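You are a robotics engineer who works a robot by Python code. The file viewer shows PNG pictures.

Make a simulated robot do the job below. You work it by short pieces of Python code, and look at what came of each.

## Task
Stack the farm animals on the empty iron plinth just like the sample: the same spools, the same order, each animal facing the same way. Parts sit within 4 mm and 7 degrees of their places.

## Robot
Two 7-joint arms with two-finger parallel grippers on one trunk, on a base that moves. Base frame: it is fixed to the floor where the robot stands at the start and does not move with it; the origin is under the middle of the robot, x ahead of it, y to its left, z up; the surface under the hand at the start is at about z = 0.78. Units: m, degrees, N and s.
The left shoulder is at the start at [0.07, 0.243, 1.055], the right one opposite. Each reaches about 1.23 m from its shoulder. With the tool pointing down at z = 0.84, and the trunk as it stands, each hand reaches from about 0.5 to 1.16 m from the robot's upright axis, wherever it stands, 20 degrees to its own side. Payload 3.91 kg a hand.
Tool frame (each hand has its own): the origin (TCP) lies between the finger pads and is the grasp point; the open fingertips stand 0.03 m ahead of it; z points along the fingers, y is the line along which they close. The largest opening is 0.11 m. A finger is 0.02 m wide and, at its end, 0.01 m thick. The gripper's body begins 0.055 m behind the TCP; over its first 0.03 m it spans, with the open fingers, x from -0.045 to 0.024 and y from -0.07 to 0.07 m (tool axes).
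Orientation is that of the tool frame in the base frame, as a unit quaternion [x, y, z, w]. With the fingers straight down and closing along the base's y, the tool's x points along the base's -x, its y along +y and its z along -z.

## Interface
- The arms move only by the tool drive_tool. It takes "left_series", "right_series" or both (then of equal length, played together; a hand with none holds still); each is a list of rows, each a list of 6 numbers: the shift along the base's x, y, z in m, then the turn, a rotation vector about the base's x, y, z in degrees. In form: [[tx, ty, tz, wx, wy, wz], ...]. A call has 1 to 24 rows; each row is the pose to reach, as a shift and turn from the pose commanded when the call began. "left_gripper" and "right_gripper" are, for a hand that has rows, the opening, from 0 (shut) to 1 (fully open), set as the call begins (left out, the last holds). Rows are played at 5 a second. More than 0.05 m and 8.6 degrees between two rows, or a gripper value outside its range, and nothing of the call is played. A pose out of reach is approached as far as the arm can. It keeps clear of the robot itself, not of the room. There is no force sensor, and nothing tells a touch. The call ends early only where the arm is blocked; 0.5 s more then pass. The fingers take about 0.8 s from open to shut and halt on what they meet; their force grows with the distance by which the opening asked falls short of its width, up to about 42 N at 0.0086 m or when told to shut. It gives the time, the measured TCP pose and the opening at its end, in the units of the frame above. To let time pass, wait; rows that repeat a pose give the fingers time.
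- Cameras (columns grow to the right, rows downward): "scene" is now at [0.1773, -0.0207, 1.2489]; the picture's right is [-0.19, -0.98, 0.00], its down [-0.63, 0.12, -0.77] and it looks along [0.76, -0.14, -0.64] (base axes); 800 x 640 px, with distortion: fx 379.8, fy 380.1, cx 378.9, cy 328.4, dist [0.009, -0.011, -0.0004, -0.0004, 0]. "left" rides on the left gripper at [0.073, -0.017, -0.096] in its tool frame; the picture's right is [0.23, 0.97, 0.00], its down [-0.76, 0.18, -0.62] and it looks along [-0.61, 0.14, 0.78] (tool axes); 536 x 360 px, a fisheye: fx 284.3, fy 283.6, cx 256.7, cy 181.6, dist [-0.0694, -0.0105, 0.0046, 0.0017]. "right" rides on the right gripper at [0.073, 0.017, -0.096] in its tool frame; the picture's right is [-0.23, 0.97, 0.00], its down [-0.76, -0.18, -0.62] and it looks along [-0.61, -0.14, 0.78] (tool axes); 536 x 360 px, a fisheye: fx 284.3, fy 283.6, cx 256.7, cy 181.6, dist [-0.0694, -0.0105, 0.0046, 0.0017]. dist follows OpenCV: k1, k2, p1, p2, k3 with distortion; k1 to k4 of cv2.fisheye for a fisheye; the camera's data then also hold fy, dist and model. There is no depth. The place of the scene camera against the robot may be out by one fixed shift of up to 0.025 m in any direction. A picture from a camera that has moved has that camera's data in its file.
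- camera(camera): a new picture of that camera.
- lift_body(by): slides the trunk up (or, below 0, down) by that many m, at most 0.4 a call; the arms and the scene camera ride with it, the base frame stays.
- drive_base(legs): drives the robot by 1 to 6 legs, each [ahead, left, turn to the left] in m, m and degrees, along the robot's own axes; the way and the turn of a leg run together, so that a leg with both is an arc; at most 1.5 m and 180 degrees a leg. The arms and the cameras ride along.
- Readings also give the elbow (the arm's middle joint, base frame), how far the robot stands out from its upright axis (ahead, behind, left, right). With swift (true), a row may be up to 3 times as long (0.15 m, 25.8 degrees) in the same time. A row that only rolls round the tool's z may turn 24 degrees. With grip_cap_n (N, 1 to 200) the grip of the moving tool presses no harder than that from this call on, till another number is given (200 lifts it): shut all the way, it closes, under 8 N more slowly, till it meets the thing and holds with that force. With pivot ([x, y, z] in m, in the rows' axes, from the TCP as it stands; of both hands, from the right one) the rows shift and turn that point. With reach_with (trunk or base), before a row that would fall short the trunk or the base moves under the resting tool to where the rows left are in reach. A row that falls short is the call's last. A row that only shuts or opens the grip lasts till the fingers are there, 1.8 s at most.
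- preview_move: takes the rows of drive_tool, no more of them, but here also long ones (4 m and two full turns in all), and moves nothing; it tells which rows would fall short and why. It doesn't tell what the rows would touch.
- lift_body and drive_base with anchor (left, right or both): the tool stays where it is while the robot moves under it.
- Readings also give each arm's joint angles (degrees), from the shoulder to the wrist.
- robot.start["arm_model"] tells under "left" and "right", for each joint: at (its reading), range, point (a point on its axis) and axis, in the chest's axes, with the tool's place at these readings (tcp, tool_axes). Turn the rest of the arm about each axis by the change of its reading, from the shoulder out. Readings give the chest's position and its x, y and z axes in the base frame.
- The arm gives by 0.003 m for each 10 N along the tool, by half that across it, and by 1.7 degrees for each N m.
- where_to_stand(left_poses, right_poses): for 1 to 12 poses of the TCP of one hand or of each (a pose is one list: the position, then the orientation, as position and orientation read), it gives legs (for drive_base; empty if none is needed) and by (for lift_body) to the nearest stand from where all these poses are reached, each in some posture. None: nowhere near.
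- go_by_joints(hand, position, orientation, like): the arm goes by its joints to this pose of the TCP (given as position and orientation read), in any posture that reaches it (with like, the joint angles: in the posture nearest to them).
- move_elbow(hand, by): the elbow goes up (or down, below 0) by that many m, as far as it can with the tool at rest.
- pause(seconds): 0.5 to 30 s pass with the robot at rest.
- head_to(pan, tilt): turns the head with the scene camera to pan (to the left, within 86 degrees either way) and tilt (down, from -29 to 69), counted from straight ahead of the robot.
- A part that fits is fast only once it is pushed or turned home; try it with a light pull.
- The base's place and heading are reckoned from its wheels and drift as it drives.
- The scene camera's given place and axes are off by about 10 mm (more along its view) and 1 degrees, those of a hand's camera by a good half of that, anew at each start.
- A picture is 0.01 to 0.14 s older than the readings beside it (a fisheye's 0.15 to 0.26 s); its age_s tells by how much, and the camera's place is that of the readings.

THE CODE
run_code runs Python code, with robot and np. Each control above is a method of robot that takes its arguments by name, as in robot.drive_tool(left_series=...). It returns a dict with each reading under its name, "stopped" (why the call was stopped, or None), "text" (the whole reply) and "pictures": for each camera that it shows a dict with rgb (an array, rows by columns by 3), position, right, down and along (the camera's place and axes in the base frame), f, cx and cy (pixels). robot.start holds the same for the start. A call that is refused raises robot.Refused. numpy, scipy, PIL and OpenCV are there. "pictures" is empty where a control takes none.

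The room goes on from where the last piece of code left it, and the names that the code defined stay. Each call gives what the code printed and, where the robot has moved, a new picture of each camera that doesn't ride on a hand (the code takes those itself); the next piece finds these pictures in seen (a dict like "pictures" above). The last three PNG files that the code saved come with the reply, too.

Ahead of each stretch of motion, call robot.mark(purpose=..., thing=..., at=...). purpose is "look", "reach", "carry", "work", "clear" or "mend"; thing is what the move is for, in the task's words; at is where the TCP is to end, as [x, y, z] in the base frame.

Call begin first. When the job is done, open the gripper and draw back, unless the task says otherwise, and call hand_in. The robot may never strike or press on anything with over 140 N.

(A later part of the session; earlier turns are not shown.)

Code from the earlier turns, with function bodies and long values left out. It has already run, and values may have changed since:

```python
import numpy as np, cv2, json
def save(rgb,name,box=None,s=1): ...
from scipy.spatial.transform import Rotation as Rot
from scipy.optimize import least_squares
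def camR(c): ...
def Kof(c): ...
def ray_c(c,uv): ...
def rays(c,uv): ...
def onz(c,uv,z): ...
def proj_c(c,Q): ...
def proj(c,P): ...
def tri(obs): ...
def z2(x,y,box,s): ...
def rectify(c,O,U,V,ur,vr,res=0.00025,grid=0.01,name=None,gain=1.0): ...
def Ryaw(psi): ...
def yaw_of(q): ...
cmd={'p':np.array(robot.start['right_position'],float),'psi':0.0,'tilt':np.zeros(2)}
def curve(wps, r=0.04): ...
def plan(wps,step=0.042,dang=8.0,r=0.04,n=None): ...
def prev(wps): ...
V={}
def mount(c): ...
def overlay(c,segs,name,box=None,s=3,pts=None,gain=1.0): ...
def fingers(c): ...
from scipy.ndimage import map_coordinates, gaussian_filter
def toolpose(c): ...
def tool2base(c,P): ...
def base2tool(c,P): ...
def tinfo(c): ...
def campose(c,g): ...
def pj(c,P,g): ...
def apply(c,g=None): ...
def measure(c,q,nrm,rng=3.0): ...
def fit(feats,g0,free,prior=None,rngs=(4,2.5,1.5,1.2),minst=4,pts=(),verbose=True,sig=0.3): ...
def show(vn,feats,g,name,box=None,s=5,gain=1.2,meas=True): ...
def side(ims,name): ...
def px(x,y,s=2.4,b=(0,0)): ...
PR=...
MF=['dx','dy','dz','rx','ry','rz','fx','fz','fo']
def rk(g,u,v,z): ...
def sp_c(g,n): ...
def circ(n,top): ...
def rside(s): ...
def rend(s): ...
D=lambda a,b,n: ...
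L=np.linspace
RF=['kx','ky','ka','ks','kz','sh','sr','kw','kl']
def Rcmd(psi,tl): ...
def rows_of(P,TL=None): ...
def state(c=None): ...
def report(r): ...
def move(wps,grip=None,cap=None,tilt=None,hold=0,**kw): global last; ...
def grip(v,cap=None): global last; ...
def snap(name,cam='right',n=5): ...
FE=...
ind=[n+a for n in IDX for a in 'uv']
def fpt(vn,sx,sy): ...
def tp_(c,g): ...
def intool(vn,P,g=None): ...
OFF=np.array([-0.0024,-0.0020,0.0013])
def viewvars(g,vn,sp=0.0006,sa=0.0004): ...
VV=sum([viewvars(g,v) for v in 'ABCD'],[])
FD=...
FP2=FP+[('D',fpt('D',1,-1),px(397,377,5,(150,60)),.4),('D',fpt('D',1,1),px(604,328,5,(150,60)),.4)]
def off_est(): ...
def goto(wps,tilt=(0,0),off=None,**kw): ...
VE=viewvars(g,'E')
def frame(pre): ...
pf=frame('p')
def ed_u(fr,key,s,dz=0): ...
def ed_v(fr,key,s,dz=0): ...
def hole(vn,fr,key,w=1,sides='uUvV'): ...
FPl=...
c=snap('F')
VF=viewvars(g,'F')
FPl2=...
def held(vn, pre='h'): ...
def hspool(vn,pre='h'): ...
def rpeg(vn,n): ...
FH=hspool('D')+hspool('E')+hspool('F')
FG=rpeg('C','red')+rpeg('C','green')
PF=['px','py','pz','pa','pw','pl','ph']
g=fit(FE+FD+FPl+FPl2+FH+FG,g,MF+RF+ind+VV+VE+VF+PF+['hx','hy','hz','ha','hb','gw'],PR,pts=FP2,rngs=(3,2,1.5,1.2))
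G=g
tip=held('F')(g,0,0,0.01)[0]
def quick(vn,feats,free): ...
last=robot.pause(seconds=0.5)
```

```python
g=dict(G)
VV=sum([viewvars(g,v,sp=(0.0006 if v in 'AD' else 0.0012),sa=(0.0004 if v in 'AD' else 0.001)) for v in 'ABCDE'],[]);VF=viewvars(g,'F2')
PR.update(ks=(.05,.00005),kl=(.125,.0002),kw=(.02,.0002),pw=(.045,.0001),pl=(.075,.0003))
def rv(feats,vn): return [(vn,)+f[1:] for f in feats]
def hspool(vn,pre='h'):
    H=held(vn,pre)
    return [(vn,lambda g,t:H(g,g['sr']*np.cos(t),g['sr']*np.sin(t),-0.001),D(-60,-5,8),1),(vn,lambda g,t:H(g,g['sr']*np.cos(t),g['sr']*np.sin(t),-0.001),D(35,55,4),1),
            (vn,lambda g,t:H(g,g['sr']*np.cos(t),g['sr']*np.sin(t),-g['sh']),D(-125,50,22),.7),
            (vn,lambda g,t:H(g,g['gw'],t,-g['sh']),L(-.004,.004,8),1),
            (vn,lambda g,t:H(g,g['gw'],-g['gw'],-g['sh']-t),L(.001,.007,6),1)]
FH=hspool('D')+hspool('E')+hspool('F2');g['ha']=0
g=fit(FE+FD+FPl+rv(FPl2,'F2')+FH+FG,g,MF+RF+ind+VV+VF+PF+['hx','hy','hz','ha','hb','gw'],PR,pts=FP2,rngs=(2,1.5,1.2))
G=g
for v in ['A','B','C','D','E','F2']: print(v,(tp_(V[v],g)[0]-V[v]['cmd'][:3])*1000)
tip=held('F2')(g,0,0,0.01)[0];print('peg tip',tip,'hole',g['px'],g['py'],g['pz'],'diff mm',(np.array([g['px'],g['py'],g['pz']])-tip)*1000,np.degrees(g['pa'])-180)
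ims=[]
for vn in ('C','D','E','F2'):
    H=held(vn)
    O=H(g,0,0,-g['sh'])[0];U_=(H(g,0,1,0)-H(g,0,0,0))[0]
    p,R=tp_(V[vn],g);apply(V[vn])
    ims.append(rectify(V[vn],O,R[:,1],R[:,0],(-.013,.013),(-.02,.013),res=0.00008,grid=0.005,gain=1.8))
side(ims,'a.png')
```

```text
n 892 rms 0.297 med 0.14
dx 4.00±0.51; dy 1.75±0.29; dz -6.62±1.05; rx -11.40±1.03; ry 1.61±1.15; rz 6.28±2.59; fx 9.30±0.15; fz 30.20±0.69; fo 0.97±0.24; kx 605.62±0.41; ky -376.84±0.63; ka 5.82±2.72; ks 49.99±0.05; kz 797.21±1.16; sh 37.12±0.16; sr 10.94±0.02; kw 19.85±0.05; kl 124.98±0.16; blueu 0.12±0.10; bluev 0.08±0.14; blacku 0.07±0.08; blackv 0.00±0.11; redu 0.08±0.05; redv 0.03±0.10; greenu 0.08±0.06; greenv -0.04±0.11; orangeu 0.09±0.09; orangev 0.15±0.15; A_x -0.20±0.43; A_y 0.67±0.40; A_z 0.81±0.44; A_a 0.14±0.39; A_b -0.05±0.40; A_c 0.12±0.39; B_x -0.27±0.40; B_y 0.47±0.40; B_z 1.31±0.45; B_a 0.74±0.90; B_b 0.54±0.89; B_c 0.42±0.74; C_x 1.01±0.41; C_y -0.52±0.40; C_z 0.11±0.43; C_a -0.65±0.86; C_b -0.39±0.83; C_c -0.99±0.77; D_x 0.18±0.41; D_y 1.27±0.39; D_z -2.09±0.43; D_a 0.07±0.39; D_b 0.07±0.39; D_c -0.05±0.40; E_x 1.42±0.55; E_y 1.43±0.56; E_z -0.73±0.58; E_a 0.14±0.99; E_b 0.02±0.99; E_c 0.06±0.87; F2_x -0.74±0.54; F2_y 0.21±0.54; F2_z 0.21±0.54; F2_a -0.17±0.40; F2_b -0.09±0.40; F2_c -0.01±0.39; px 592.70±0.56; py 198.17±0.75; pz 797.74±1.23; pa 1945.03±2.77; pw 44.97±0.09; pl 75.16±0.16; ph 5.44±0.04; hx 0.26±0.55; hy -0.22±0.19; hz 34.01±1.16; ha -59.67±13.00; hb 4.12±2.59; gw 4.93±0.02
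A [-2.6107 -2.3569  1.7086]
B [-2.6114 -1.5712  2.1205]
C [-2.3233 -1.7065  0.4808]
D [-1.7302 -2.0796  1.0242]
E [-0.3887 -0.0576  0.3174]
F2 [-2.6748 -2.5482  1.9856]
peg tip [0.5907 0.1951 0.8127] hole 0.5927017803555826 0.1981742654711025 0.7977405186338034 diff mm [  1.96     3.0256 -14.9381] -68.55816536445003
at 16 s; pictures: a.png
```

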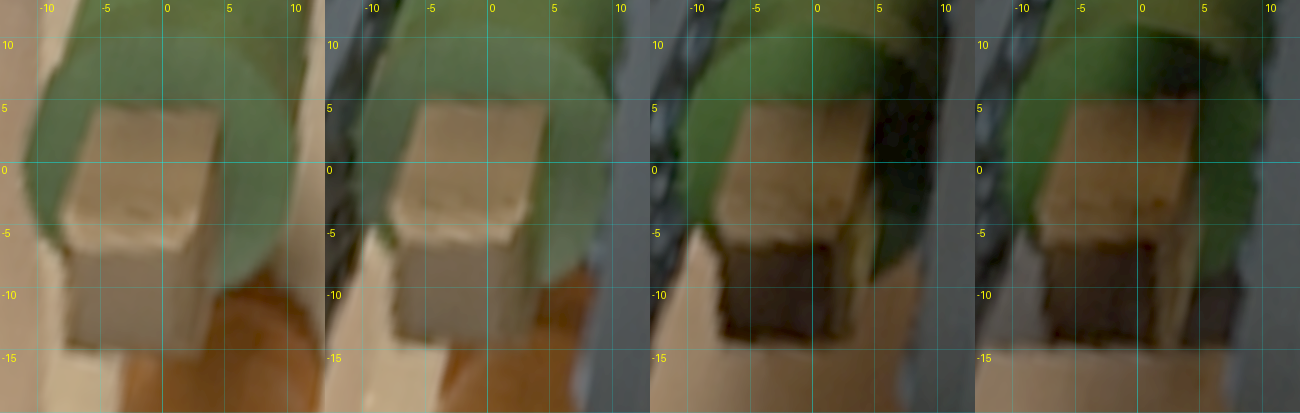

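```python
def rel(dx=0,dy=0,dz=0,dpsi=0,**kw): return move([np.r_[cmd['p']+[dx,dy,dz],cmd['psi']+dpsi]],**kw)
def settle():
    global last
    last=robot.pause(seconds=0.5);return last
def locate(vn,feats,verbose=True):
    # the view's own place from edges of things whose place is known
    global G
    g=dict(G);ks=viewvars(g,vn,sp=0.003)
    g=fit(rv(feats,vn),g,ks,PR,verbose=False,rngs=(4,2.5,1.5,1.2))
    a=np.concatenate(fit.rs);G=g;apply(V[vn])
    if verbose: print(vn,'rms %.2f'%np.sqrt(np.mean(a**2)),'tool',tp_(V[vn],g)[0],'tool-cmd',(tp_(V[vn],g)[0]-V[vn]['cmd'][:3])*1000,state(V[vn])[1:])
robot.mark(purpose='carry',thing='green spool',at=[0.5927,0.198,0.832])
rel(0.002,0.003,-0.0098,n=2);settle()
c=snap('H')
FPl3=[('H',ed_u(pf,'pw',1),L(-.035,.07,25),.7),('H',ed_u(pf,'pw',-1),L(-.07,.06,30),.7),('H',ed_v(pf,'pl',1),L(0,.04,14),.4),('H',ed_v(pf,'pl',-1),L(-.042,-.033,5),.7)]
locate('H',FPl3)
tip=held('H')(G,0,0,0.012)[0];print('diff mm',(np.array([G['px'],G['py'],G['pz']])-tip)*1000)
show('H',FPl3+hole('H',pf,'ph')+hspool('H'),G,'a.png')
```

```text
t 16.3 tool [0.594  0.198  0.8473] psi -68.57 tilt [0.03 0.1 ] | minus cmd mm [-1.8 -2.5  2.4] 0.00 [-0.11  0.35] w 0.0207 stopped None
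   q [88.9, 10.6, -90.2, 107.7, -91.7, 89.8, -14.3] elbow [0.6074, -0.3061, 1.0438] chest [0.0108, 0.0045, 1.0548] read [0.5934, 0.1994, 0.8486]
H rms 0.22 tool [0.5933 0.1984 0.8471] tool-cmd [-2.5389 -2.114   2.2009] (np.float64(-68.55999344227516), array([0.0091, 0.121 ]))
diff mm [-0.1499 -0.4203 -3.3536]
at 17 s; pictures: scene, a.png
```

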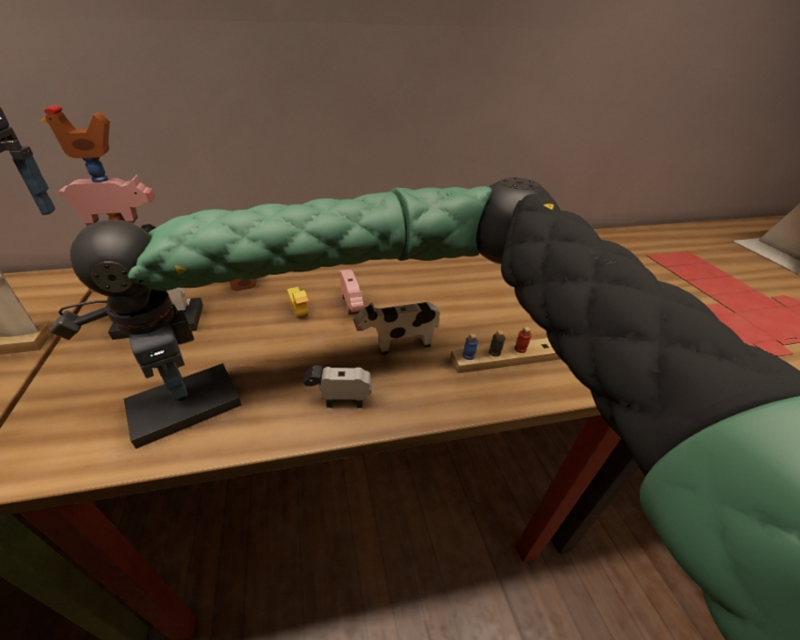

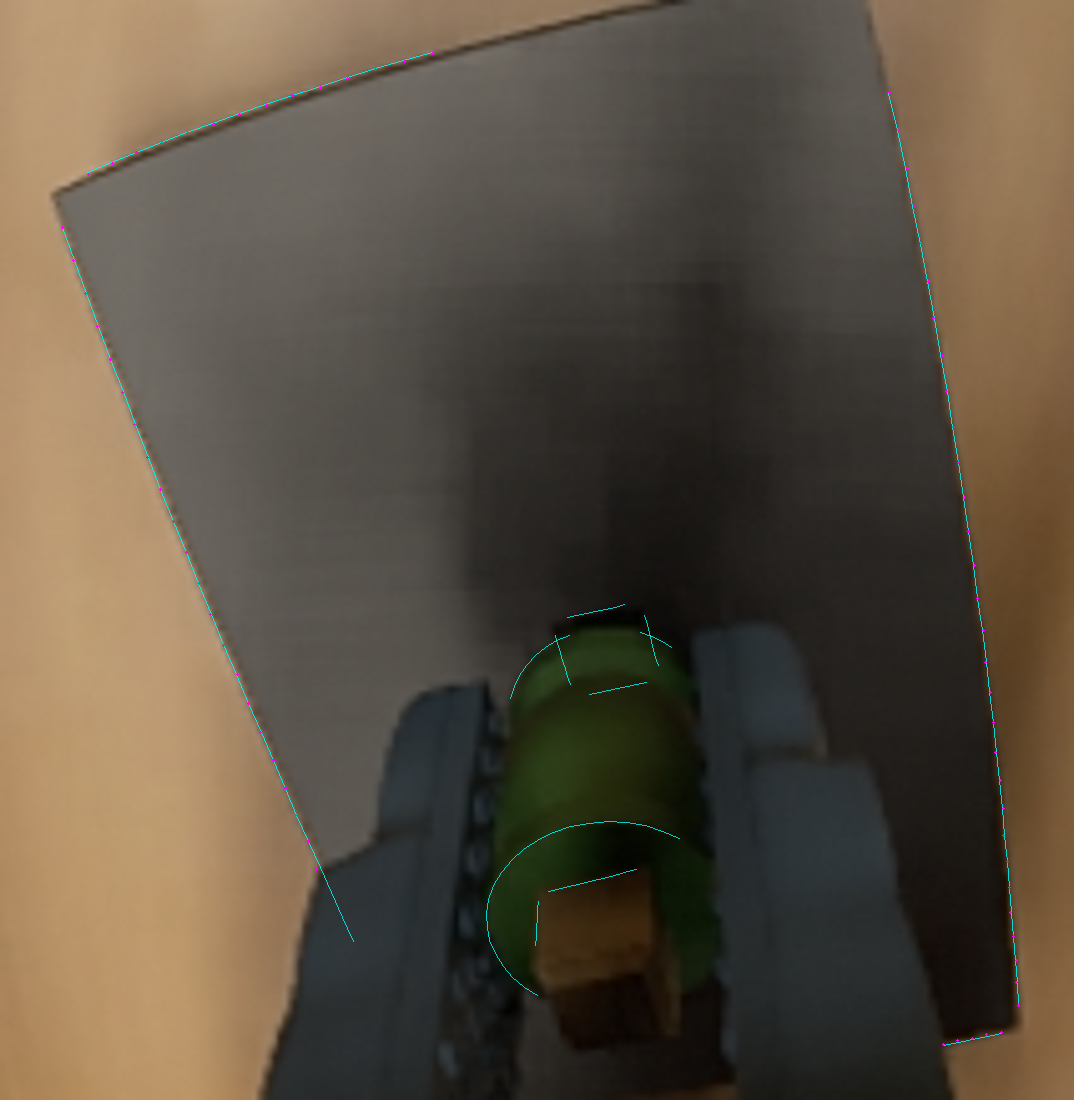

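```python
def inhand(vn,feats,free=('hx','hy','hz'),pre='h'):
    g=fit(feats,G,list(free),PR,verbose=False,rngs=(4,2.5,1.5,1.2))
    print(vn,'in hand',{k:round(g[k]*1000,2) for k in free},'rms %.2f'%np.sqrt(np.mean(np.concatenate(fit.rs)**2)));return g
rel(-0.0001,-0.0003,-0.0175,n=5);settle()
c=snap('I')
FPl3=[('H',ed_u(pf,'pw',1),L(-.02,.07,25),.7),('H',ed_u(pf,'pw',-1),L(-.07,.06,30),.7),('H',ed_v(pf,'pl',1),L(0.01,.04,14),.4),('H',ed_v(pf,'pl',-1),L(-.042,-.035,5),.7)]
locate('I',FPl3)
g=inhand('I',hspool('I'),('hz',))
tip=held('I')(g,0,0,0)[0];print('spool bottom to plinth mm',(np.array([G['px'],G['py'],G['pz']])-tip)*1000)
show('I',rv(FPl3,'I')+hspool('I'),g,'a.png')
```

```text
t 18.1 tool [0.5939 0.1977 0.831 ] psi -68.57 tilt [-0.04 -0.03] | minus cmd mm [-1.8 -2.5  3.6] -0.00 [-0.19  0.22] w 0.0207 stopped None
   q [88.0, 10.5, -91.1, 107.6, -92.9, 89.1, -14.2] elbow [0.6114, -0.3064, 1.0383] chest [0.0104, 0.0043, 1.0559] read [0.5926, 0.1981, 0.8306]
I rms 0.21 tool [0.5928 0.1981 0.8311] tool-cmd [-2.8555 -2.0955  3.745 ] (np.float64(-68.55981448389159), array([-0.0644,  0.0082]))
I in hand {'hz': 34.18} rms 0.38
spool bottom to plinth mm [ 0.1551 -0.0476  0.7767]
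at 19 s; pictures: scene, a.png
```

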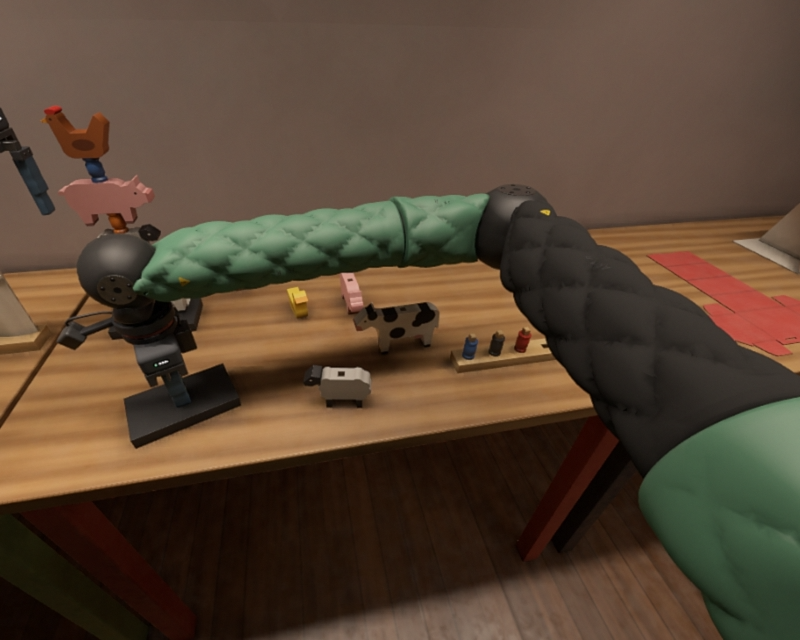

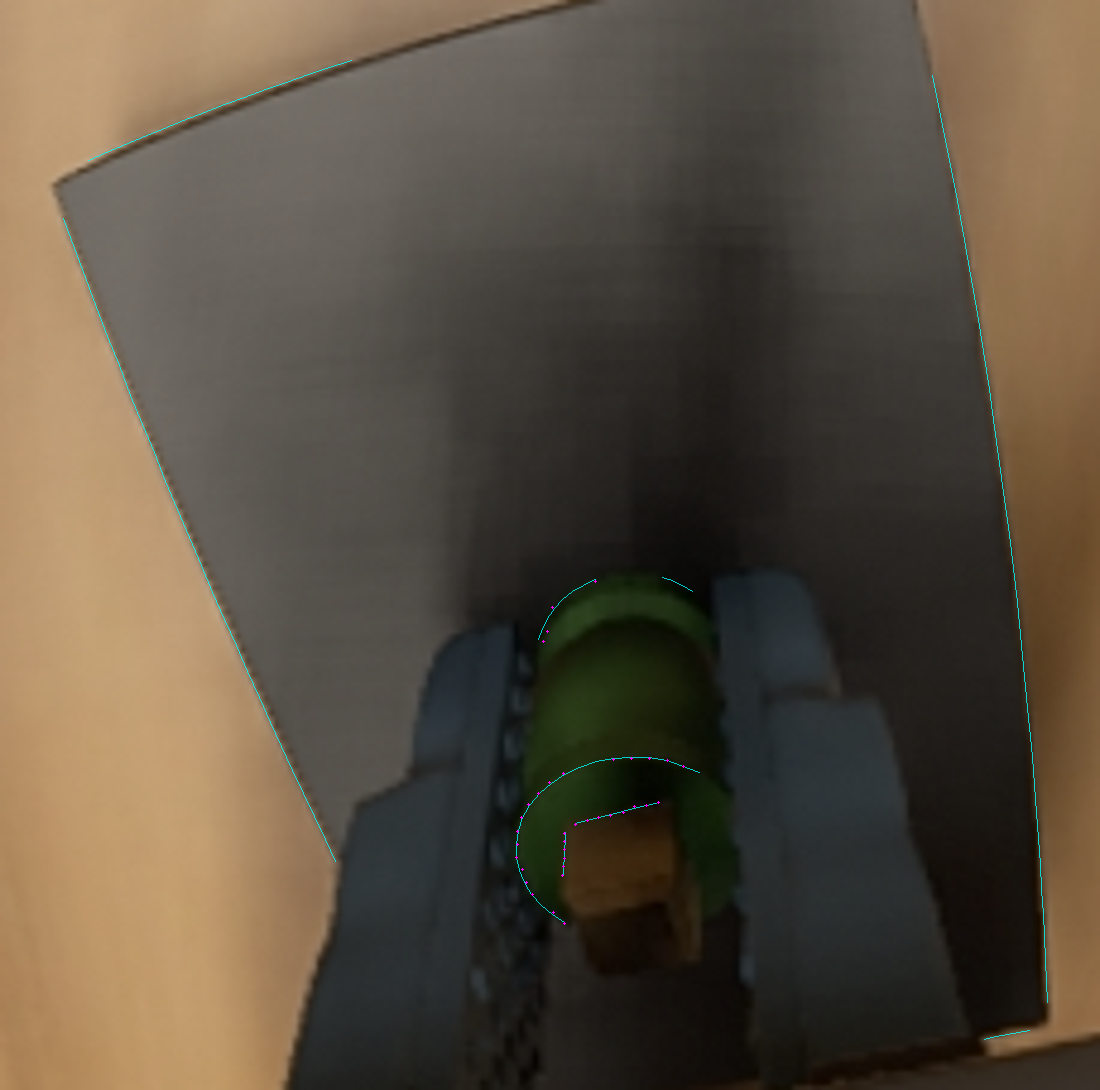

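```python
robot.mark(purpose='work',thing='green spool',at=[0.5927,0.198,0.831])
def chk(vn):
    settle();snap(vn);locate(vn,FPl3);g=inhand(vn,hspool(vn),('hz',))
    tip=held(vn)(g,0,0,0)[0];print('spool bottom to plinth mm',(np.array([G['px'],G['py'],G['pz']])-tip)*1000)
rel(0,0,-0.0045,n=2);chk('I2')
rel(0,0,0.0045+0.0015+0.002,n=2);chk('I3')
```

```text
t 19.5 tool [0.594  0.1977 0.831 ] psi -68.55 tilt [-0.04 -0.03] | minus cmd mm [-1.7 -2.5  8.1] 0.02 [-0.19  0.23] w 0.0207 stopped None
   q [88.9, 10.5, -91.6, 107.5, -92.1, 88.6, -14.3] elbow [0.6076, -0.3017, 1.0411] chest [0.0095, 0.0039, 1.0512] read [0.5927, 0.1981, 0.8305]
I2 rms 0.21 tool [0.5928 0.1981 0.8312] tool-cmd [-2.8523 -2.0857  8.2591] (np.float64(-68.54562777290093), array([-0.0437, -0.0229]))
I2 in hand {'hz': 34.23} rms 0.38
spool bottom to plinth mm [ 0.1332 -0.069   0.8083]
t 20.5 tool [0.5928 0.1987 0.8313] psi -68.66 tilt [-0.17  0.11] | minus cmd mm [-2.9 -1.5  0.4] -0.09 [-0.31  0.37] w 0.0207 stopped None
   q [89.0, 10.5, -91.6, 107.5, -92.0, 88.7, -14.3] elbow [0.6067, -0.3045, 1.041] chest [0.011, 0.0044, 1.051] read [0.5931, 0.1984, 0.8307]
I3 rms 0.24 tool [0.5932 0.1982 0.8318] tool-cmd [-2.4946 -1.9999  0.9188] (np.float64(-68.65568214664975), array([-0.0362, -0.0219]))
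I3 in hand {'hz': 34.19} rms 0.39
spool bottom to plinth mm [-0.2239 -0.1594  0.1138]
at 21 s; pictures: scene
```

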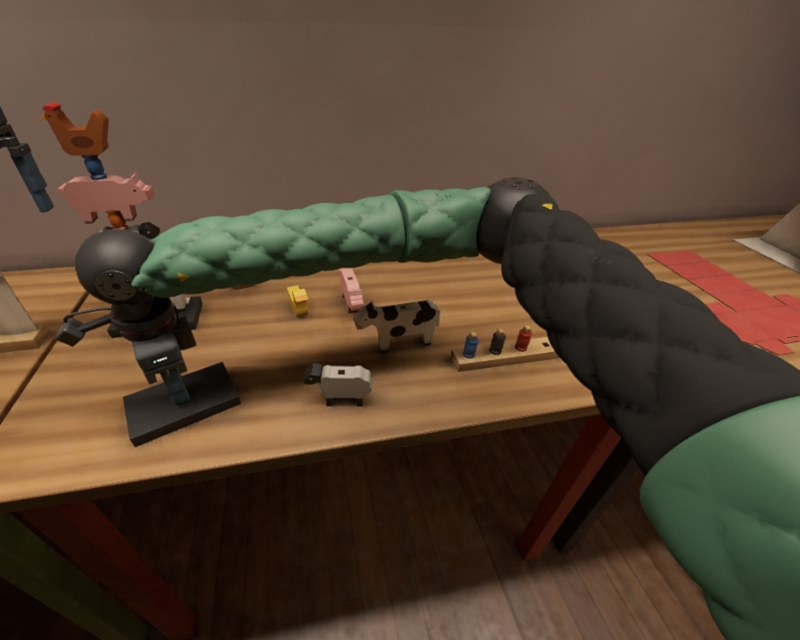

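```python
rel(0,0,0.002,n=1);chk('I4')
side([overlay(V[k],[],None,(130,20,370,240),2.6,gain=1.5) for k in ('I2','I4')],'a.png')
```

```text
t 21.4 tool [0.5925 0.198  0.8339] psi -68.57 tilt [-0.13 -0.  ] | minus cmd mm [-3.2 -2.2  1. ] 0.00 [-0.27  0.25] w 0.0207 stopped None
   q [89.1, 10.5, -91.4, 107.6, -91.9, 88.8, -14.2] elbow [0.6083, -0.3043, 1.0426] chest [0.0112, 0.0046, 1.0514] read [0.5934, 0.1977, 0.8349]
I4 rms 0.21 tool [0.5932 0.1983 0.834 ] tool-cmd [-2.5124 -1.9058  1.0911] (np.float64(-68.56669771875718), array([-0.114 , -0.0159]))
I4 in hand {'hz': 34.14} rms 0.38
spool bottom to plinth mm [-0.2016 -0.2078 -2.1057]
at 22 s; pictures: scene, a.png
```

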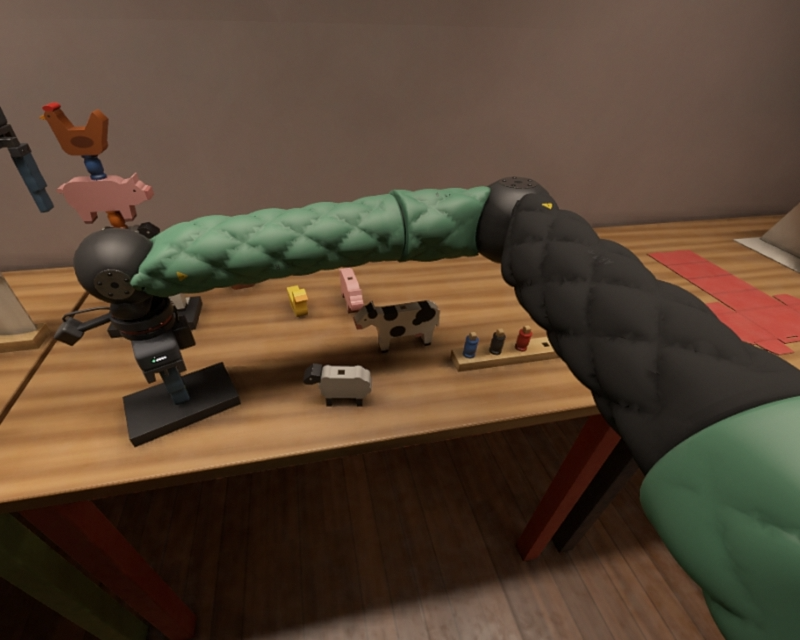

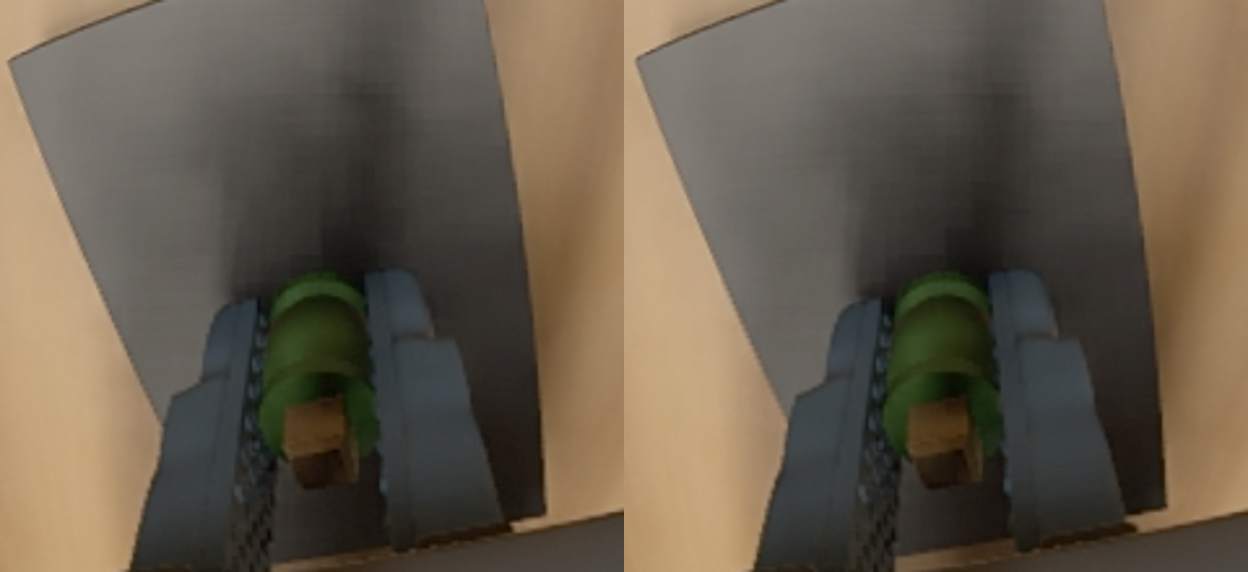

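```python
robot.mark(purpose='carry',thing='green spool',at=[0.5927,0.198,0.831])
rel(-0.0002,-0.0001,-0.005,n=2)
robot.mark(purpose='clear',thing='green spool',at=[0.5927,0.198,0.831])
grip(0.45);settle()
c=snap('J');locate('J',[('J',ed_u(pf,'pw',1),L(0.0,.07,25),.7),('J',ed_u(pf,'pw',-1),L(-.0,.06,30),.7),('J',ed_v(pf,'pl',1),L(0.01,.04,14),.4),('J',ed_v(pf,'pl',-1),L(-.01,.01,6),.3)])
g=inhand('J',hspool('J'));print('spool foot',held('J')(g,0,0,0),G['px'],G['py'],G['pz'])
save(c['rgb'],'a.png',(150,20,360,240),4)
# scene camera correction
S=V['S0']
pl_px=[z2(x,y,(20,90),3.5) for x,y in [(358,1081),(706,957),(760,1075),(382,1225),(558,1076)]]
pl_P=np.vstack([pf(G,.075,-.045),pf(G,-.075,-.045),pf(G,-.075,.045),pf(G,.075,.045),pf(G,0,0)])
rk_px=[z2(x,y,(430,300),7) for x,y in [(145,350),(197,456),(1098,332)]]
rk_P=np.vstack([rk(G,.02,.125,G['kz']),rk(G,-.02,.125,G['kz']),rk(G,-.02,-.125,G['kz'])])
def scene_cam(c,x):
    d=dict(c);R=c['R0']@Rot.from_rotvec(x[3:]).as_matrix();d['position']=c['pos0']+c['R0']@x[:3];d['right'],d['down'],d['along']=R.T;return d
ft_P=tool2base(V['start'],[(.0,-.06,.03),(.0,.06,.03)]);print(proj(S,ft_P))
save(S['rgb'],'b.png',(400,130,510,180),10)
PP=np.vstack([pl_P,rk_P]);QQ=np.array(pl_px+rk_px)
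sol=least_squares(lambda x:np.r_[(proj(scene_cam(S,x),PP)-QQ).ravel()/0.4,x[:3]/0.02,x[3:]/0.02],np.zeros(6));SX=sol.x;print(SX,np.round(sol.fun,1))
Sc=scene_cam(S,SX);print(proj(Sc,ft_P))
```

```text
t 22.6 tool [0.5929 0.1981 0.8329] psi -68.57 tilt [0.02 0.  ] | minus cmd mm [-2.6 -2.   5. ] -0.00 [-0.13  0.25] w 0.0207 stopped None
   q [88.9, 10.6, -91.6, 107.6, -92.1, 88.6, -14.2] elbow [0.609, -0.3067, 1.0451] chest [0.011, 0.0045, 1.0515] read [0.5928, 0.1985, 0.8314]
t 23.4 tool [0.5935 0.1984 0.8307] psi -68.51 tilt [ 0.27 -0.06] | minus cmd mm [-2.  -1.7  2.8] 0.06 [0.12 0.19] w 0.0499 stopped None
   q [88.8, 10.7, -91.6, 107.8, -92.4, 88.2, -14.2] elbow [0.6099, -0.3049, 1.0417] chest [0.011, 0.0048, 1.0514] read [0.5931, 0.1988, 0.8292]
J rms 0.19 tool [0.5928 0.1982 0.8296] tool-cmd [-2.7442 -1.8669  1.6934] (np.float64(-68.51738460865553), array([ 0.2696, -0.0722]))
J in hand {'hx': -7.0, 'hy': -2.22, 'hz': 43.23} rms 0.78
spool foot [[0.5933 0.1911 0.7863]] 0.5927017803555826 0.1981742654711025 0.7977405186338034
[[493.8393 157.5386]
 [428.379  161.2771]]
[ 0.0058  0.0201 -0.0242  0.0255  0.0134 -0.0034] [-0.1 -1.   0.6 -1.   0.9 -0.4 -1.6  1.5  1.7  0.8 -1.8 -0.  -0.4 -0.1  0.8  0.1  0.3  1.  -1.2  1.3  0.7 -0.2]
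[[480.5905 165.0783]
 [418.3191 167.888 ]]
at 24 s; pictures: scene, a.png, b.png
```

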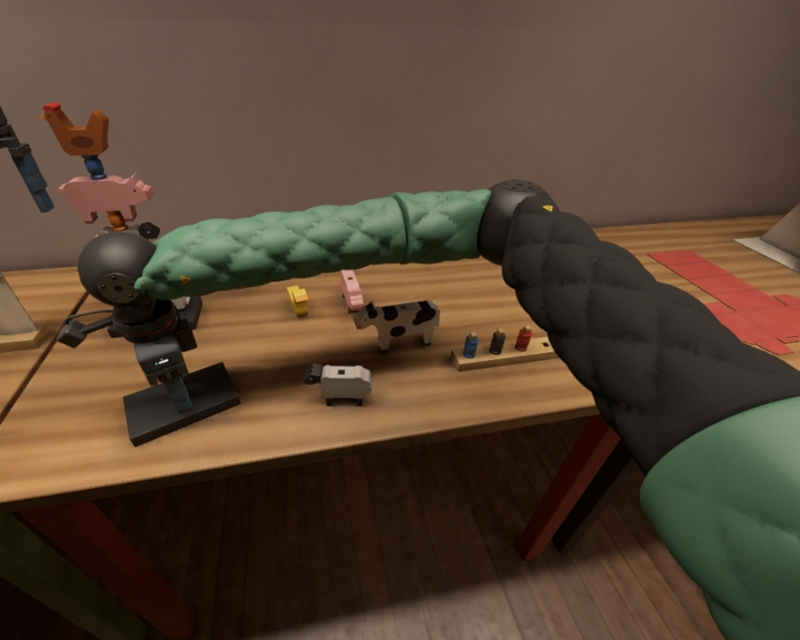

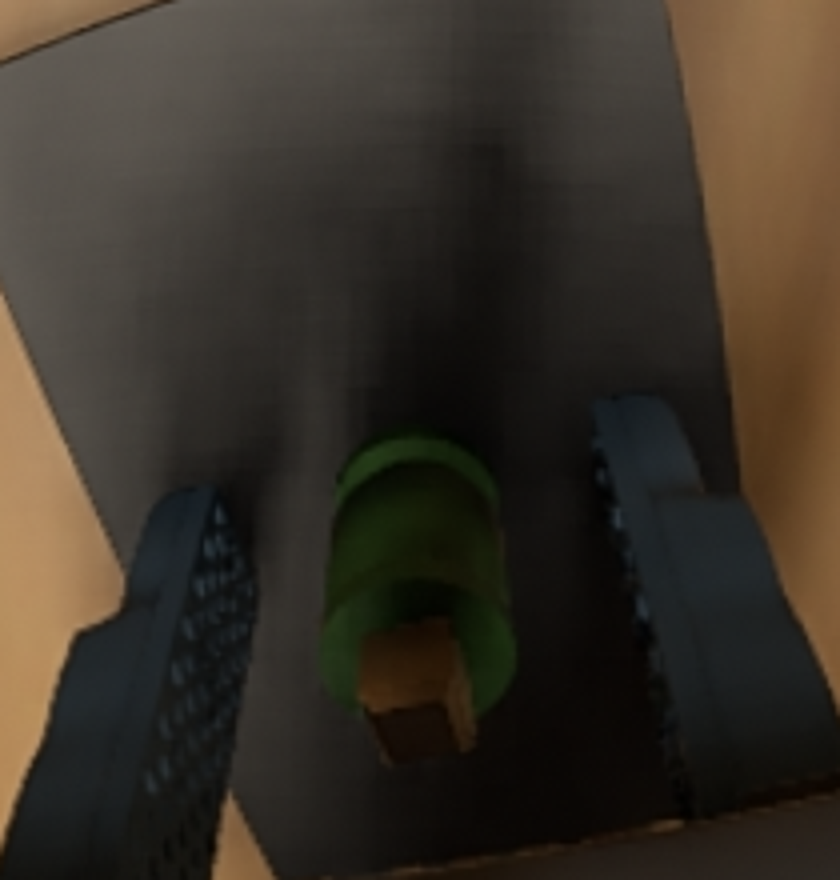

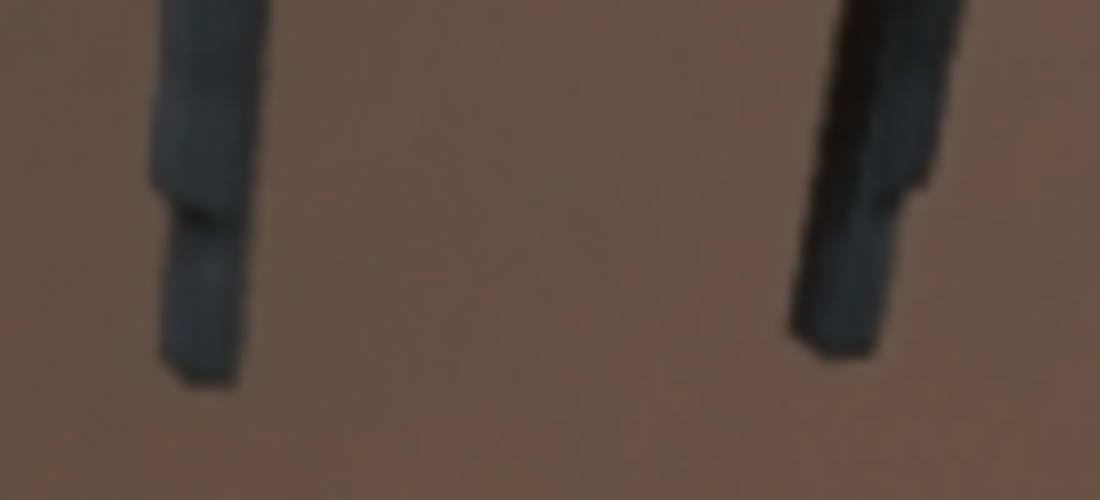

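```python
def bright(c,gm=1.8):
    c['sm']=gaussian_filter(255*(np.clip(c['f32'],0,255)/255)**(1/gm),(0.5,0.5,0));return c
bright(V['J'])
g=dict(G);g['hz']=tp_(V['J'],G)[0][2]-(G['pz']-0.0008);g['ha']=0
g=fit(hspool('J'),g,['hx','hy'],PR,rngs=(2.5,1.5,1.2));print('spool foot',held('J')(g,0,0,0),G['px'],G['py'])
show('J',hspool('J'),g,'a.png',(215,110,295,220),8,gain=2)
PP=np.vstack([pl_P,rk_P,ft_P]);QQ=np.array(pl_px+rk_px+[(483.2,164.2),(419.7,166.7)])
sol=least_squares(lambda x:np.r_[(proj(scene_cam(S,x),PP)-QQ).ravel()/0.4,x[:3]/0.02,x[3:]/0.02],np.zeros(6));SX=sol.x;print(SX,np.round(sol.fun,1))
Sc=scene_cam(S,SX)
b=(205,245);s=5
ZT=0.7815
print('plinth foot',onz(Sc,[z2(x,y,(20,90),3.5) for x,y in [(768,1102),(399,1253)]],ZT),pl_P[2:4])
cf=onz(Sc,[z2(x,y,b,s) for x,y in [(878,543),(1124,502)]],ZT);print('cow feet',cf)
sf=onz(Sc,[z2(x,y,b,s) for x,y in [(600,810),(780,810)]],ZT);print('sheep feet',sf)
print('hen',onz(Sc,[z2(x,y,b,s) for x,y in [(140,228),(235,212)]],ZT))
print('pig',onz(Sc,[z2(x,y,b,s) for x,y in [(712,343),(685,268)]],ZT))
apply(V['start'])
print('pig hole',tri([(Sc,z2(720,171,b,s)),(V['start'],px(799,51,2))]))
for z in (0.84,0.85,0.86,0.87):print(z,onz(Sc,[z2(x,y,b,s) for x,y in [(983,316),(673,641),(720,171)]],z))
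u=cf[1]-cf[0];u/=np.linalg.norm(u);print(np.degrees(np.arctan2(-u[1],-u[0])))
rectify(Sc,cf.mean(0),u,[0,0,1],(-0.1,0.08),(-0.01,0.12),res=0.00015,name='b.png',gain=1.3)
```

```text
n 47 rms 0.481 med 0.266
hx 0.24±0.05; hy -0.17±0.05
spool foot [[0.5926 0.1985 0.7969]] 0.5927017803555826 0.1981742654711025
[ 0.0031  0.0109 -0.023   0.0114  0.0164 -0.0074] [-0.4 -1.7  0.5 -2.3  1.3 -0.3 -1.1  2.2  1.8  0.5 -1.1  0.1  0.2  0.7  1.1  1.5 -2.3 -0.6 -0.2 -0.3  0.2  0.5 -1.1  0.6  0.8 -0.4]
plinth foot [[0.5763 0.1124 0.7815]
 [0.5228 0.2504 0.7815]] [[0.5782 0.1119 0.7977]
 [0.5234 0.2515 0.7977]]
cow feet [[ 0.6541 -0.1298  0.7815]
 [ 0.6602 -0.2258  0.7815]]
sheep feet [[ 0.548  -0.0192  0.7815]
 [ 0.5379 -0.0749  0.7815]]
hen [[0.9142 0.1541 0.7815]
 [0.9208 0.1136 0.7815]]
pig [[ 0.7861 -0.0858  0.7815]
 [ 0.8427 -0.0813  0.7815]]
pig hole (array([ 0.816 , -0.0952,  0.8457]), [array([0., 0.]), array([0., 0.])])
0.84 [[ 0.7075 -0.1792  0.84  ]
 [ 0.5601 -0.0464  0.84  ]
 [ 0.8252 -0.0962  0.84  ]]
0.85 [[ 0.6942 -0.1754  0.85  ]
 [ 0.5503 -0.0457  0.85  ]
 [ 0.809  -0.0944  0.85  ]]
0.86 [[ 0.6808 -0.1715  0.86  ]
 [ 0.5405 -0.045   0.86  ]
 [ 0.7928 -0.0925  0.86  ]]
0.87 [[ 0.6674 -0.1677  0.87  ]
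 [ 0.5307 -0.0444  0.87  ]
 [ 0.7766 -0.0907  0.87  ]]
93.6662886007901
at 24 s; pictures: a.png, b.png
```

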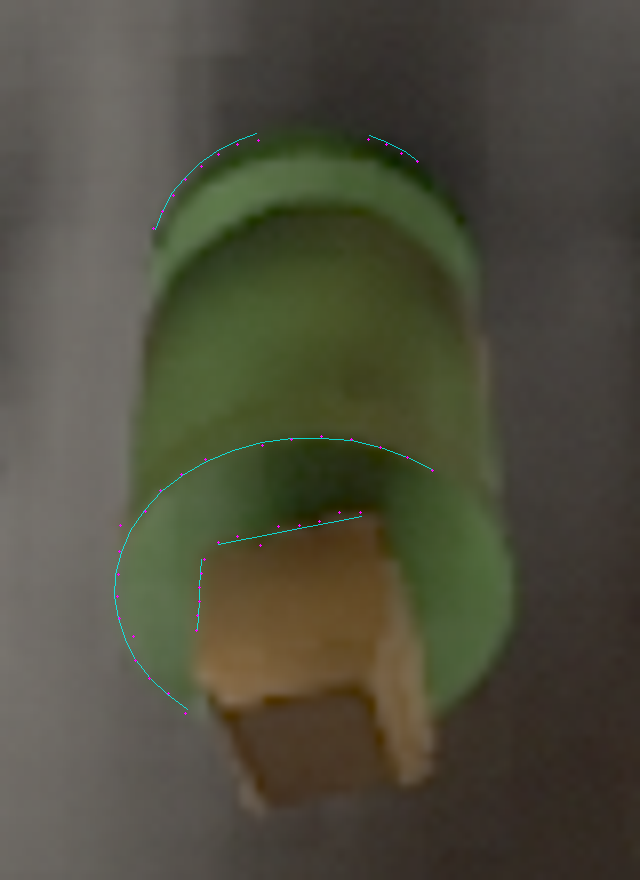

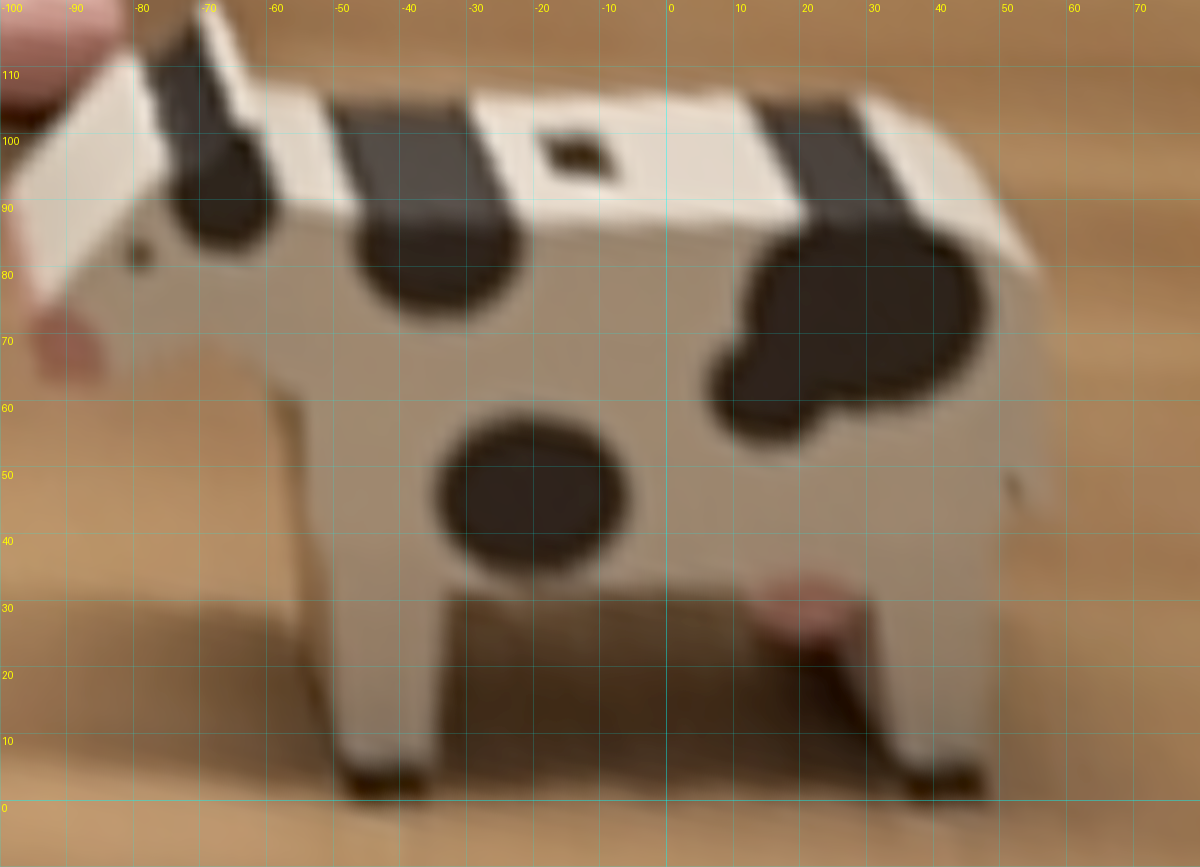

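```python
SP1=held('J')(g,0,0,0)[0]
robot.mark(purpose='reach',thing='cow',at=[0.6695,-0.168,0.860])
p0=cmd['p']+OFF
goto([(p0[0],p0[1],0.905,-68.6),(0.64,0.0,0.955,-78),(0.6685,-0.155,0.94,-86.3)],r=0.03);settle()
c=snap('K');save(c['rgb'],'a.png',s=2.4)
```

```text
t 26.9 tool [ 0.6694 -0.1547  0.9428] psi -86.10 tilt [ 0.14 -0.  ] | minus cmd mm [-1.5 -1.7  4.1] 0.25 [0.26 0.18] w 0.0499 stopped None
   q [94.0, 47.1, -84.5, 117.9, -84.1, 95.8, -22.7] elbow [0.4656, -0.6118, 1.08] chest [0.0097, 0.0011, 1.0518] read [0.6678, -0.1544, 0.9422]
at 27 s; pictures: scene, a.png
```

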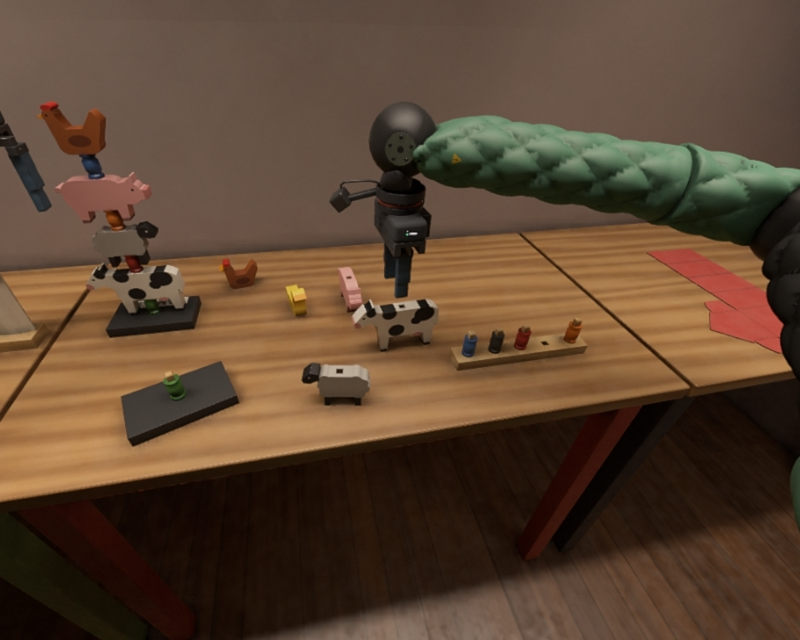

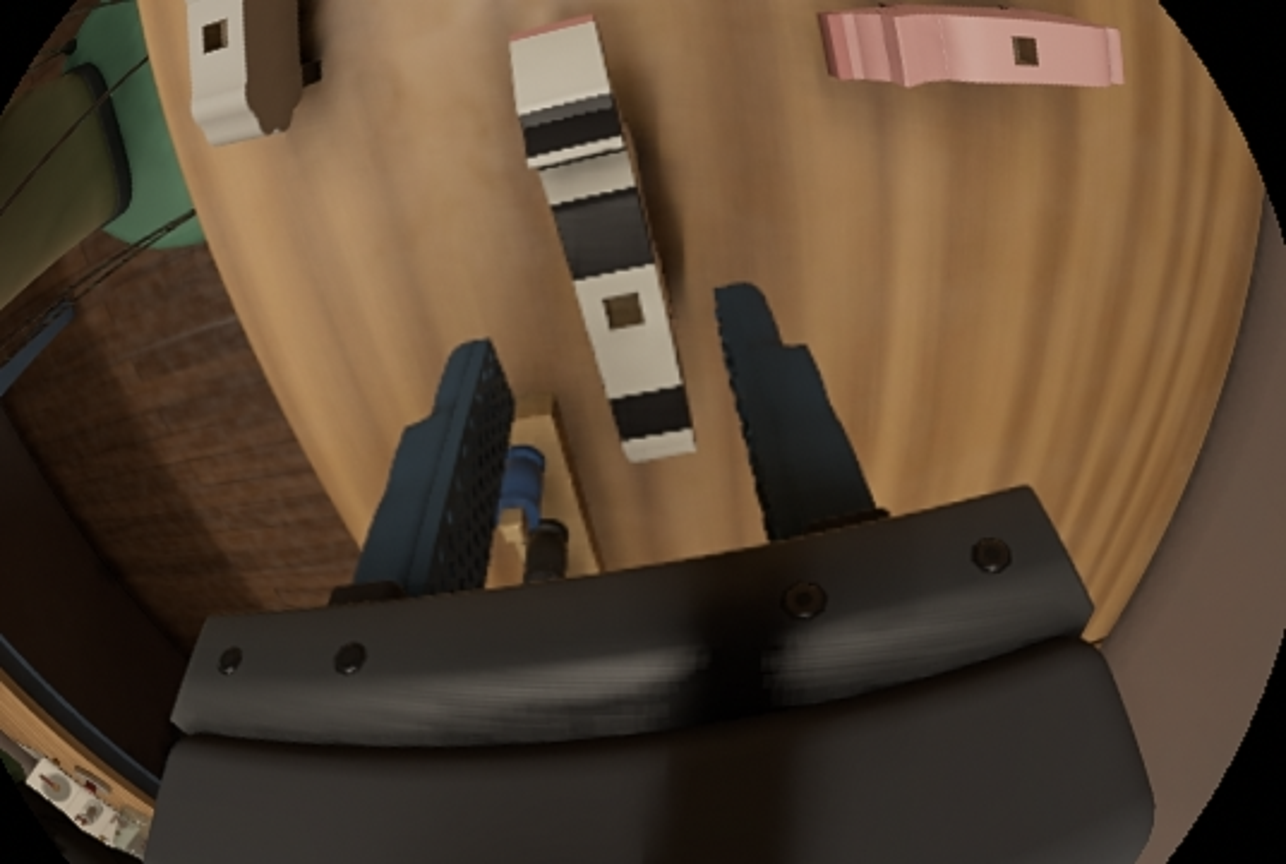

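```python
K=V['K'];g=dict(G);VK=viewvars(g,'K');apply(K,g)
ZC=0.868
Q=onz(K,[px(622,311),px(573,280),px(655,264),px(610,400),px(682,386),px(551,207),px(636,187),px(623,442),px(691,427)],ZC);print(Q)
cf_=frame('c')
d=(Q[1]+Q[2])/2-(Q[3]+Q[4])/2
g.update(cx=Q[0,0],cy=Q[0,1],cz=ZC,ca=np.arctan2(d[1],d[0]),cw=0.013,ch=0.0054,cp1=0.0125,cp2=0.031,cp3=0.037)
def cowfe(vn,fr=cf_,far=True,near=True):
    t=L(-.009,.009,9)
    f=hole(vn,fr,'ch')+[(vn,ed_u(fr,'cw',1),L(-.028,.03,22),1),(vn,ed_u(fr,'cw',-1),L(-.028,.03,22),1),(vn,ed_v(fr,'cp1',1),t,1)]
    if far:f+=[(vn,ed_v(fr,'cp2',-1),t,1)]
    return f
u=d/np.linalg.norm(d);print((Q-Q[0])@u)
g['cp1']=float(((Q[1]+Q[2])/2-Q[0])@u);g['cp2']=-float(((Q[3]+Q[4])/2-Q[0])@u)
FK=cowfe('K');CF=['cx','cy','ca','cw','ch','cp1','cp2']
g=fit(FK,g,CF,PR);print(np.degrees(g['ca']));G=g
show('K',FK,g,'a.png')
print('sheep hole',tri([(Sc,z2(673,641,b,s)),(K,px(215,36))]))
print('pig hole',tri([(Sc,z2(720,171,b,s)),(K,px(1025,51)),(V['start'],px(799,51,2))]))
print('cow hole',tri([(Sc,z2(983,316,b,s)),(K,px(622,311))]))
```

```text
[[ 0.6698 -0.1683  0.868 ]
 [ 0.6578 -0.1559  0.868 ]
 [ 0.6814 -0.1549  0.868 ]
 [ 0.6609 -0.199   0.868 ]
 [ 0.684  -0.1976  0.868 ]
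 [ 0.6563 -0.1328  0.868 ]
 [ 0.6798 -0.1311  0.868 ]
 [ 0.6622 -0.2165  0.868 ]
 [ 0.6851 -0.2142  0.868 ]]
[ 0.      0.0132  0.0126 -0.03   -0.0302  0.0363  0.0364 -0.0476 -0.0468]
n 89 rms 0.288 med 0.135
cx 670.28±0.03; cy -168.29±0.07; ca 1632.71±2.12; cw 11.85±0.04; ch 5.23±0.04; cp1 12.95±0.10; cp2 29.63±0.12
93.54727789371003
sheep hole (array([ 0.557 , -0.0464,  0.8432]), [array([0.2, 0. ]), array([-0. , -0.3])])
pig hole (array([ 0.8161, -0.0954,  0.8459]), [array([ 0.1, -0.1]), array([-0.4, -0.4]), array([-0. ,  0.1])])
cow hole (array([ 0.6698, -0.1683,  0.8681]), [array([-0.,  0.]), array([0. , 0.1])])
at 27 s; pictures: a.png
```

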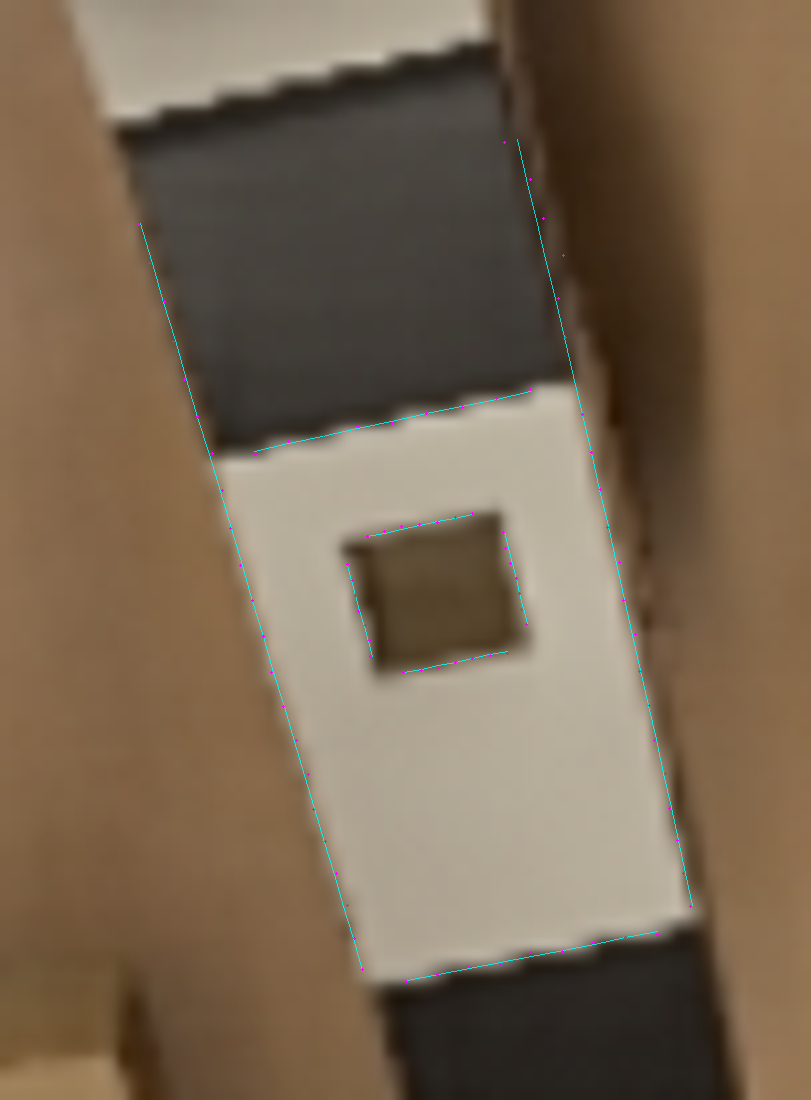

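```python
goto([(0.6703,-0.1683,0.905,-86.45),(0.6703,-0.1683,0.860,-86.45)],step=0.028,r=0.02);settle()
c=snap('M');g=dict(G);VM=viewvars(g,'M')
FM=cowfe('M')
show('M',FM,g,'b.png',meas=False)
PR['cw']=(0.012,0.00015)
g=fit(FK+FM,g,CF+['cz']+VK+VM,PR,rngs=(6,3,2,1.5,1.2));G=g;print(np.degrees(g['ca']),intool('M',cf_(g,0,0)),state(c))
show('M',FM,g,'a.png',(130,0,390,260),4)
```

```text
t 28.7 tool [ 0.6716 -0.167   0.8605] psi -86.60 tilt [0.04 0.1 ] | minus cmd mm [-1.1 -0.7  1.8] 0.11 [0.28 0.27] w 0.0499 stopped None
   q [88.3, 48.6, -87.1, 118.6, -90.7, 91.7, -23.4] elbow [0.4563, -0.6222, 1.0428] chest [0.0097, 0.001, 1.0519] read [0.6696, -0.1659, 0.8608]
n 179 rms 0.388 med 0.153
cx 670.04±0.44; cy -169.80±0.84; ca 1634.81±1.29; cw 11.95±0.10; ch 5.31±0.05; cp1 13.11±0.13; cp2 29.93±0.26; cz 866.27±1.21; K_x -0.93±0.43; K_y -0.57±0.44; K_z -1.33±0.54; K_a -0.01±0.40; K_b 0.01±0.40; K_c 0.05±0.40; M_x -1.06±0.43; M_y 0.13±0.44; M_z -0.43±0.54; M_a 0.03±0.40; M_b 0.04±0.40; M_c -0.05±0.40
93.66750823726649 [[-0.0029 -0.0007 -0.006 ]] (array([ 0.6716, -0.167 ,  0.8607]), np.float64(-86.5968177635432), array([0.0386, 0.0768]))
at 29 s; pictures: scene, b.png, a.png
```

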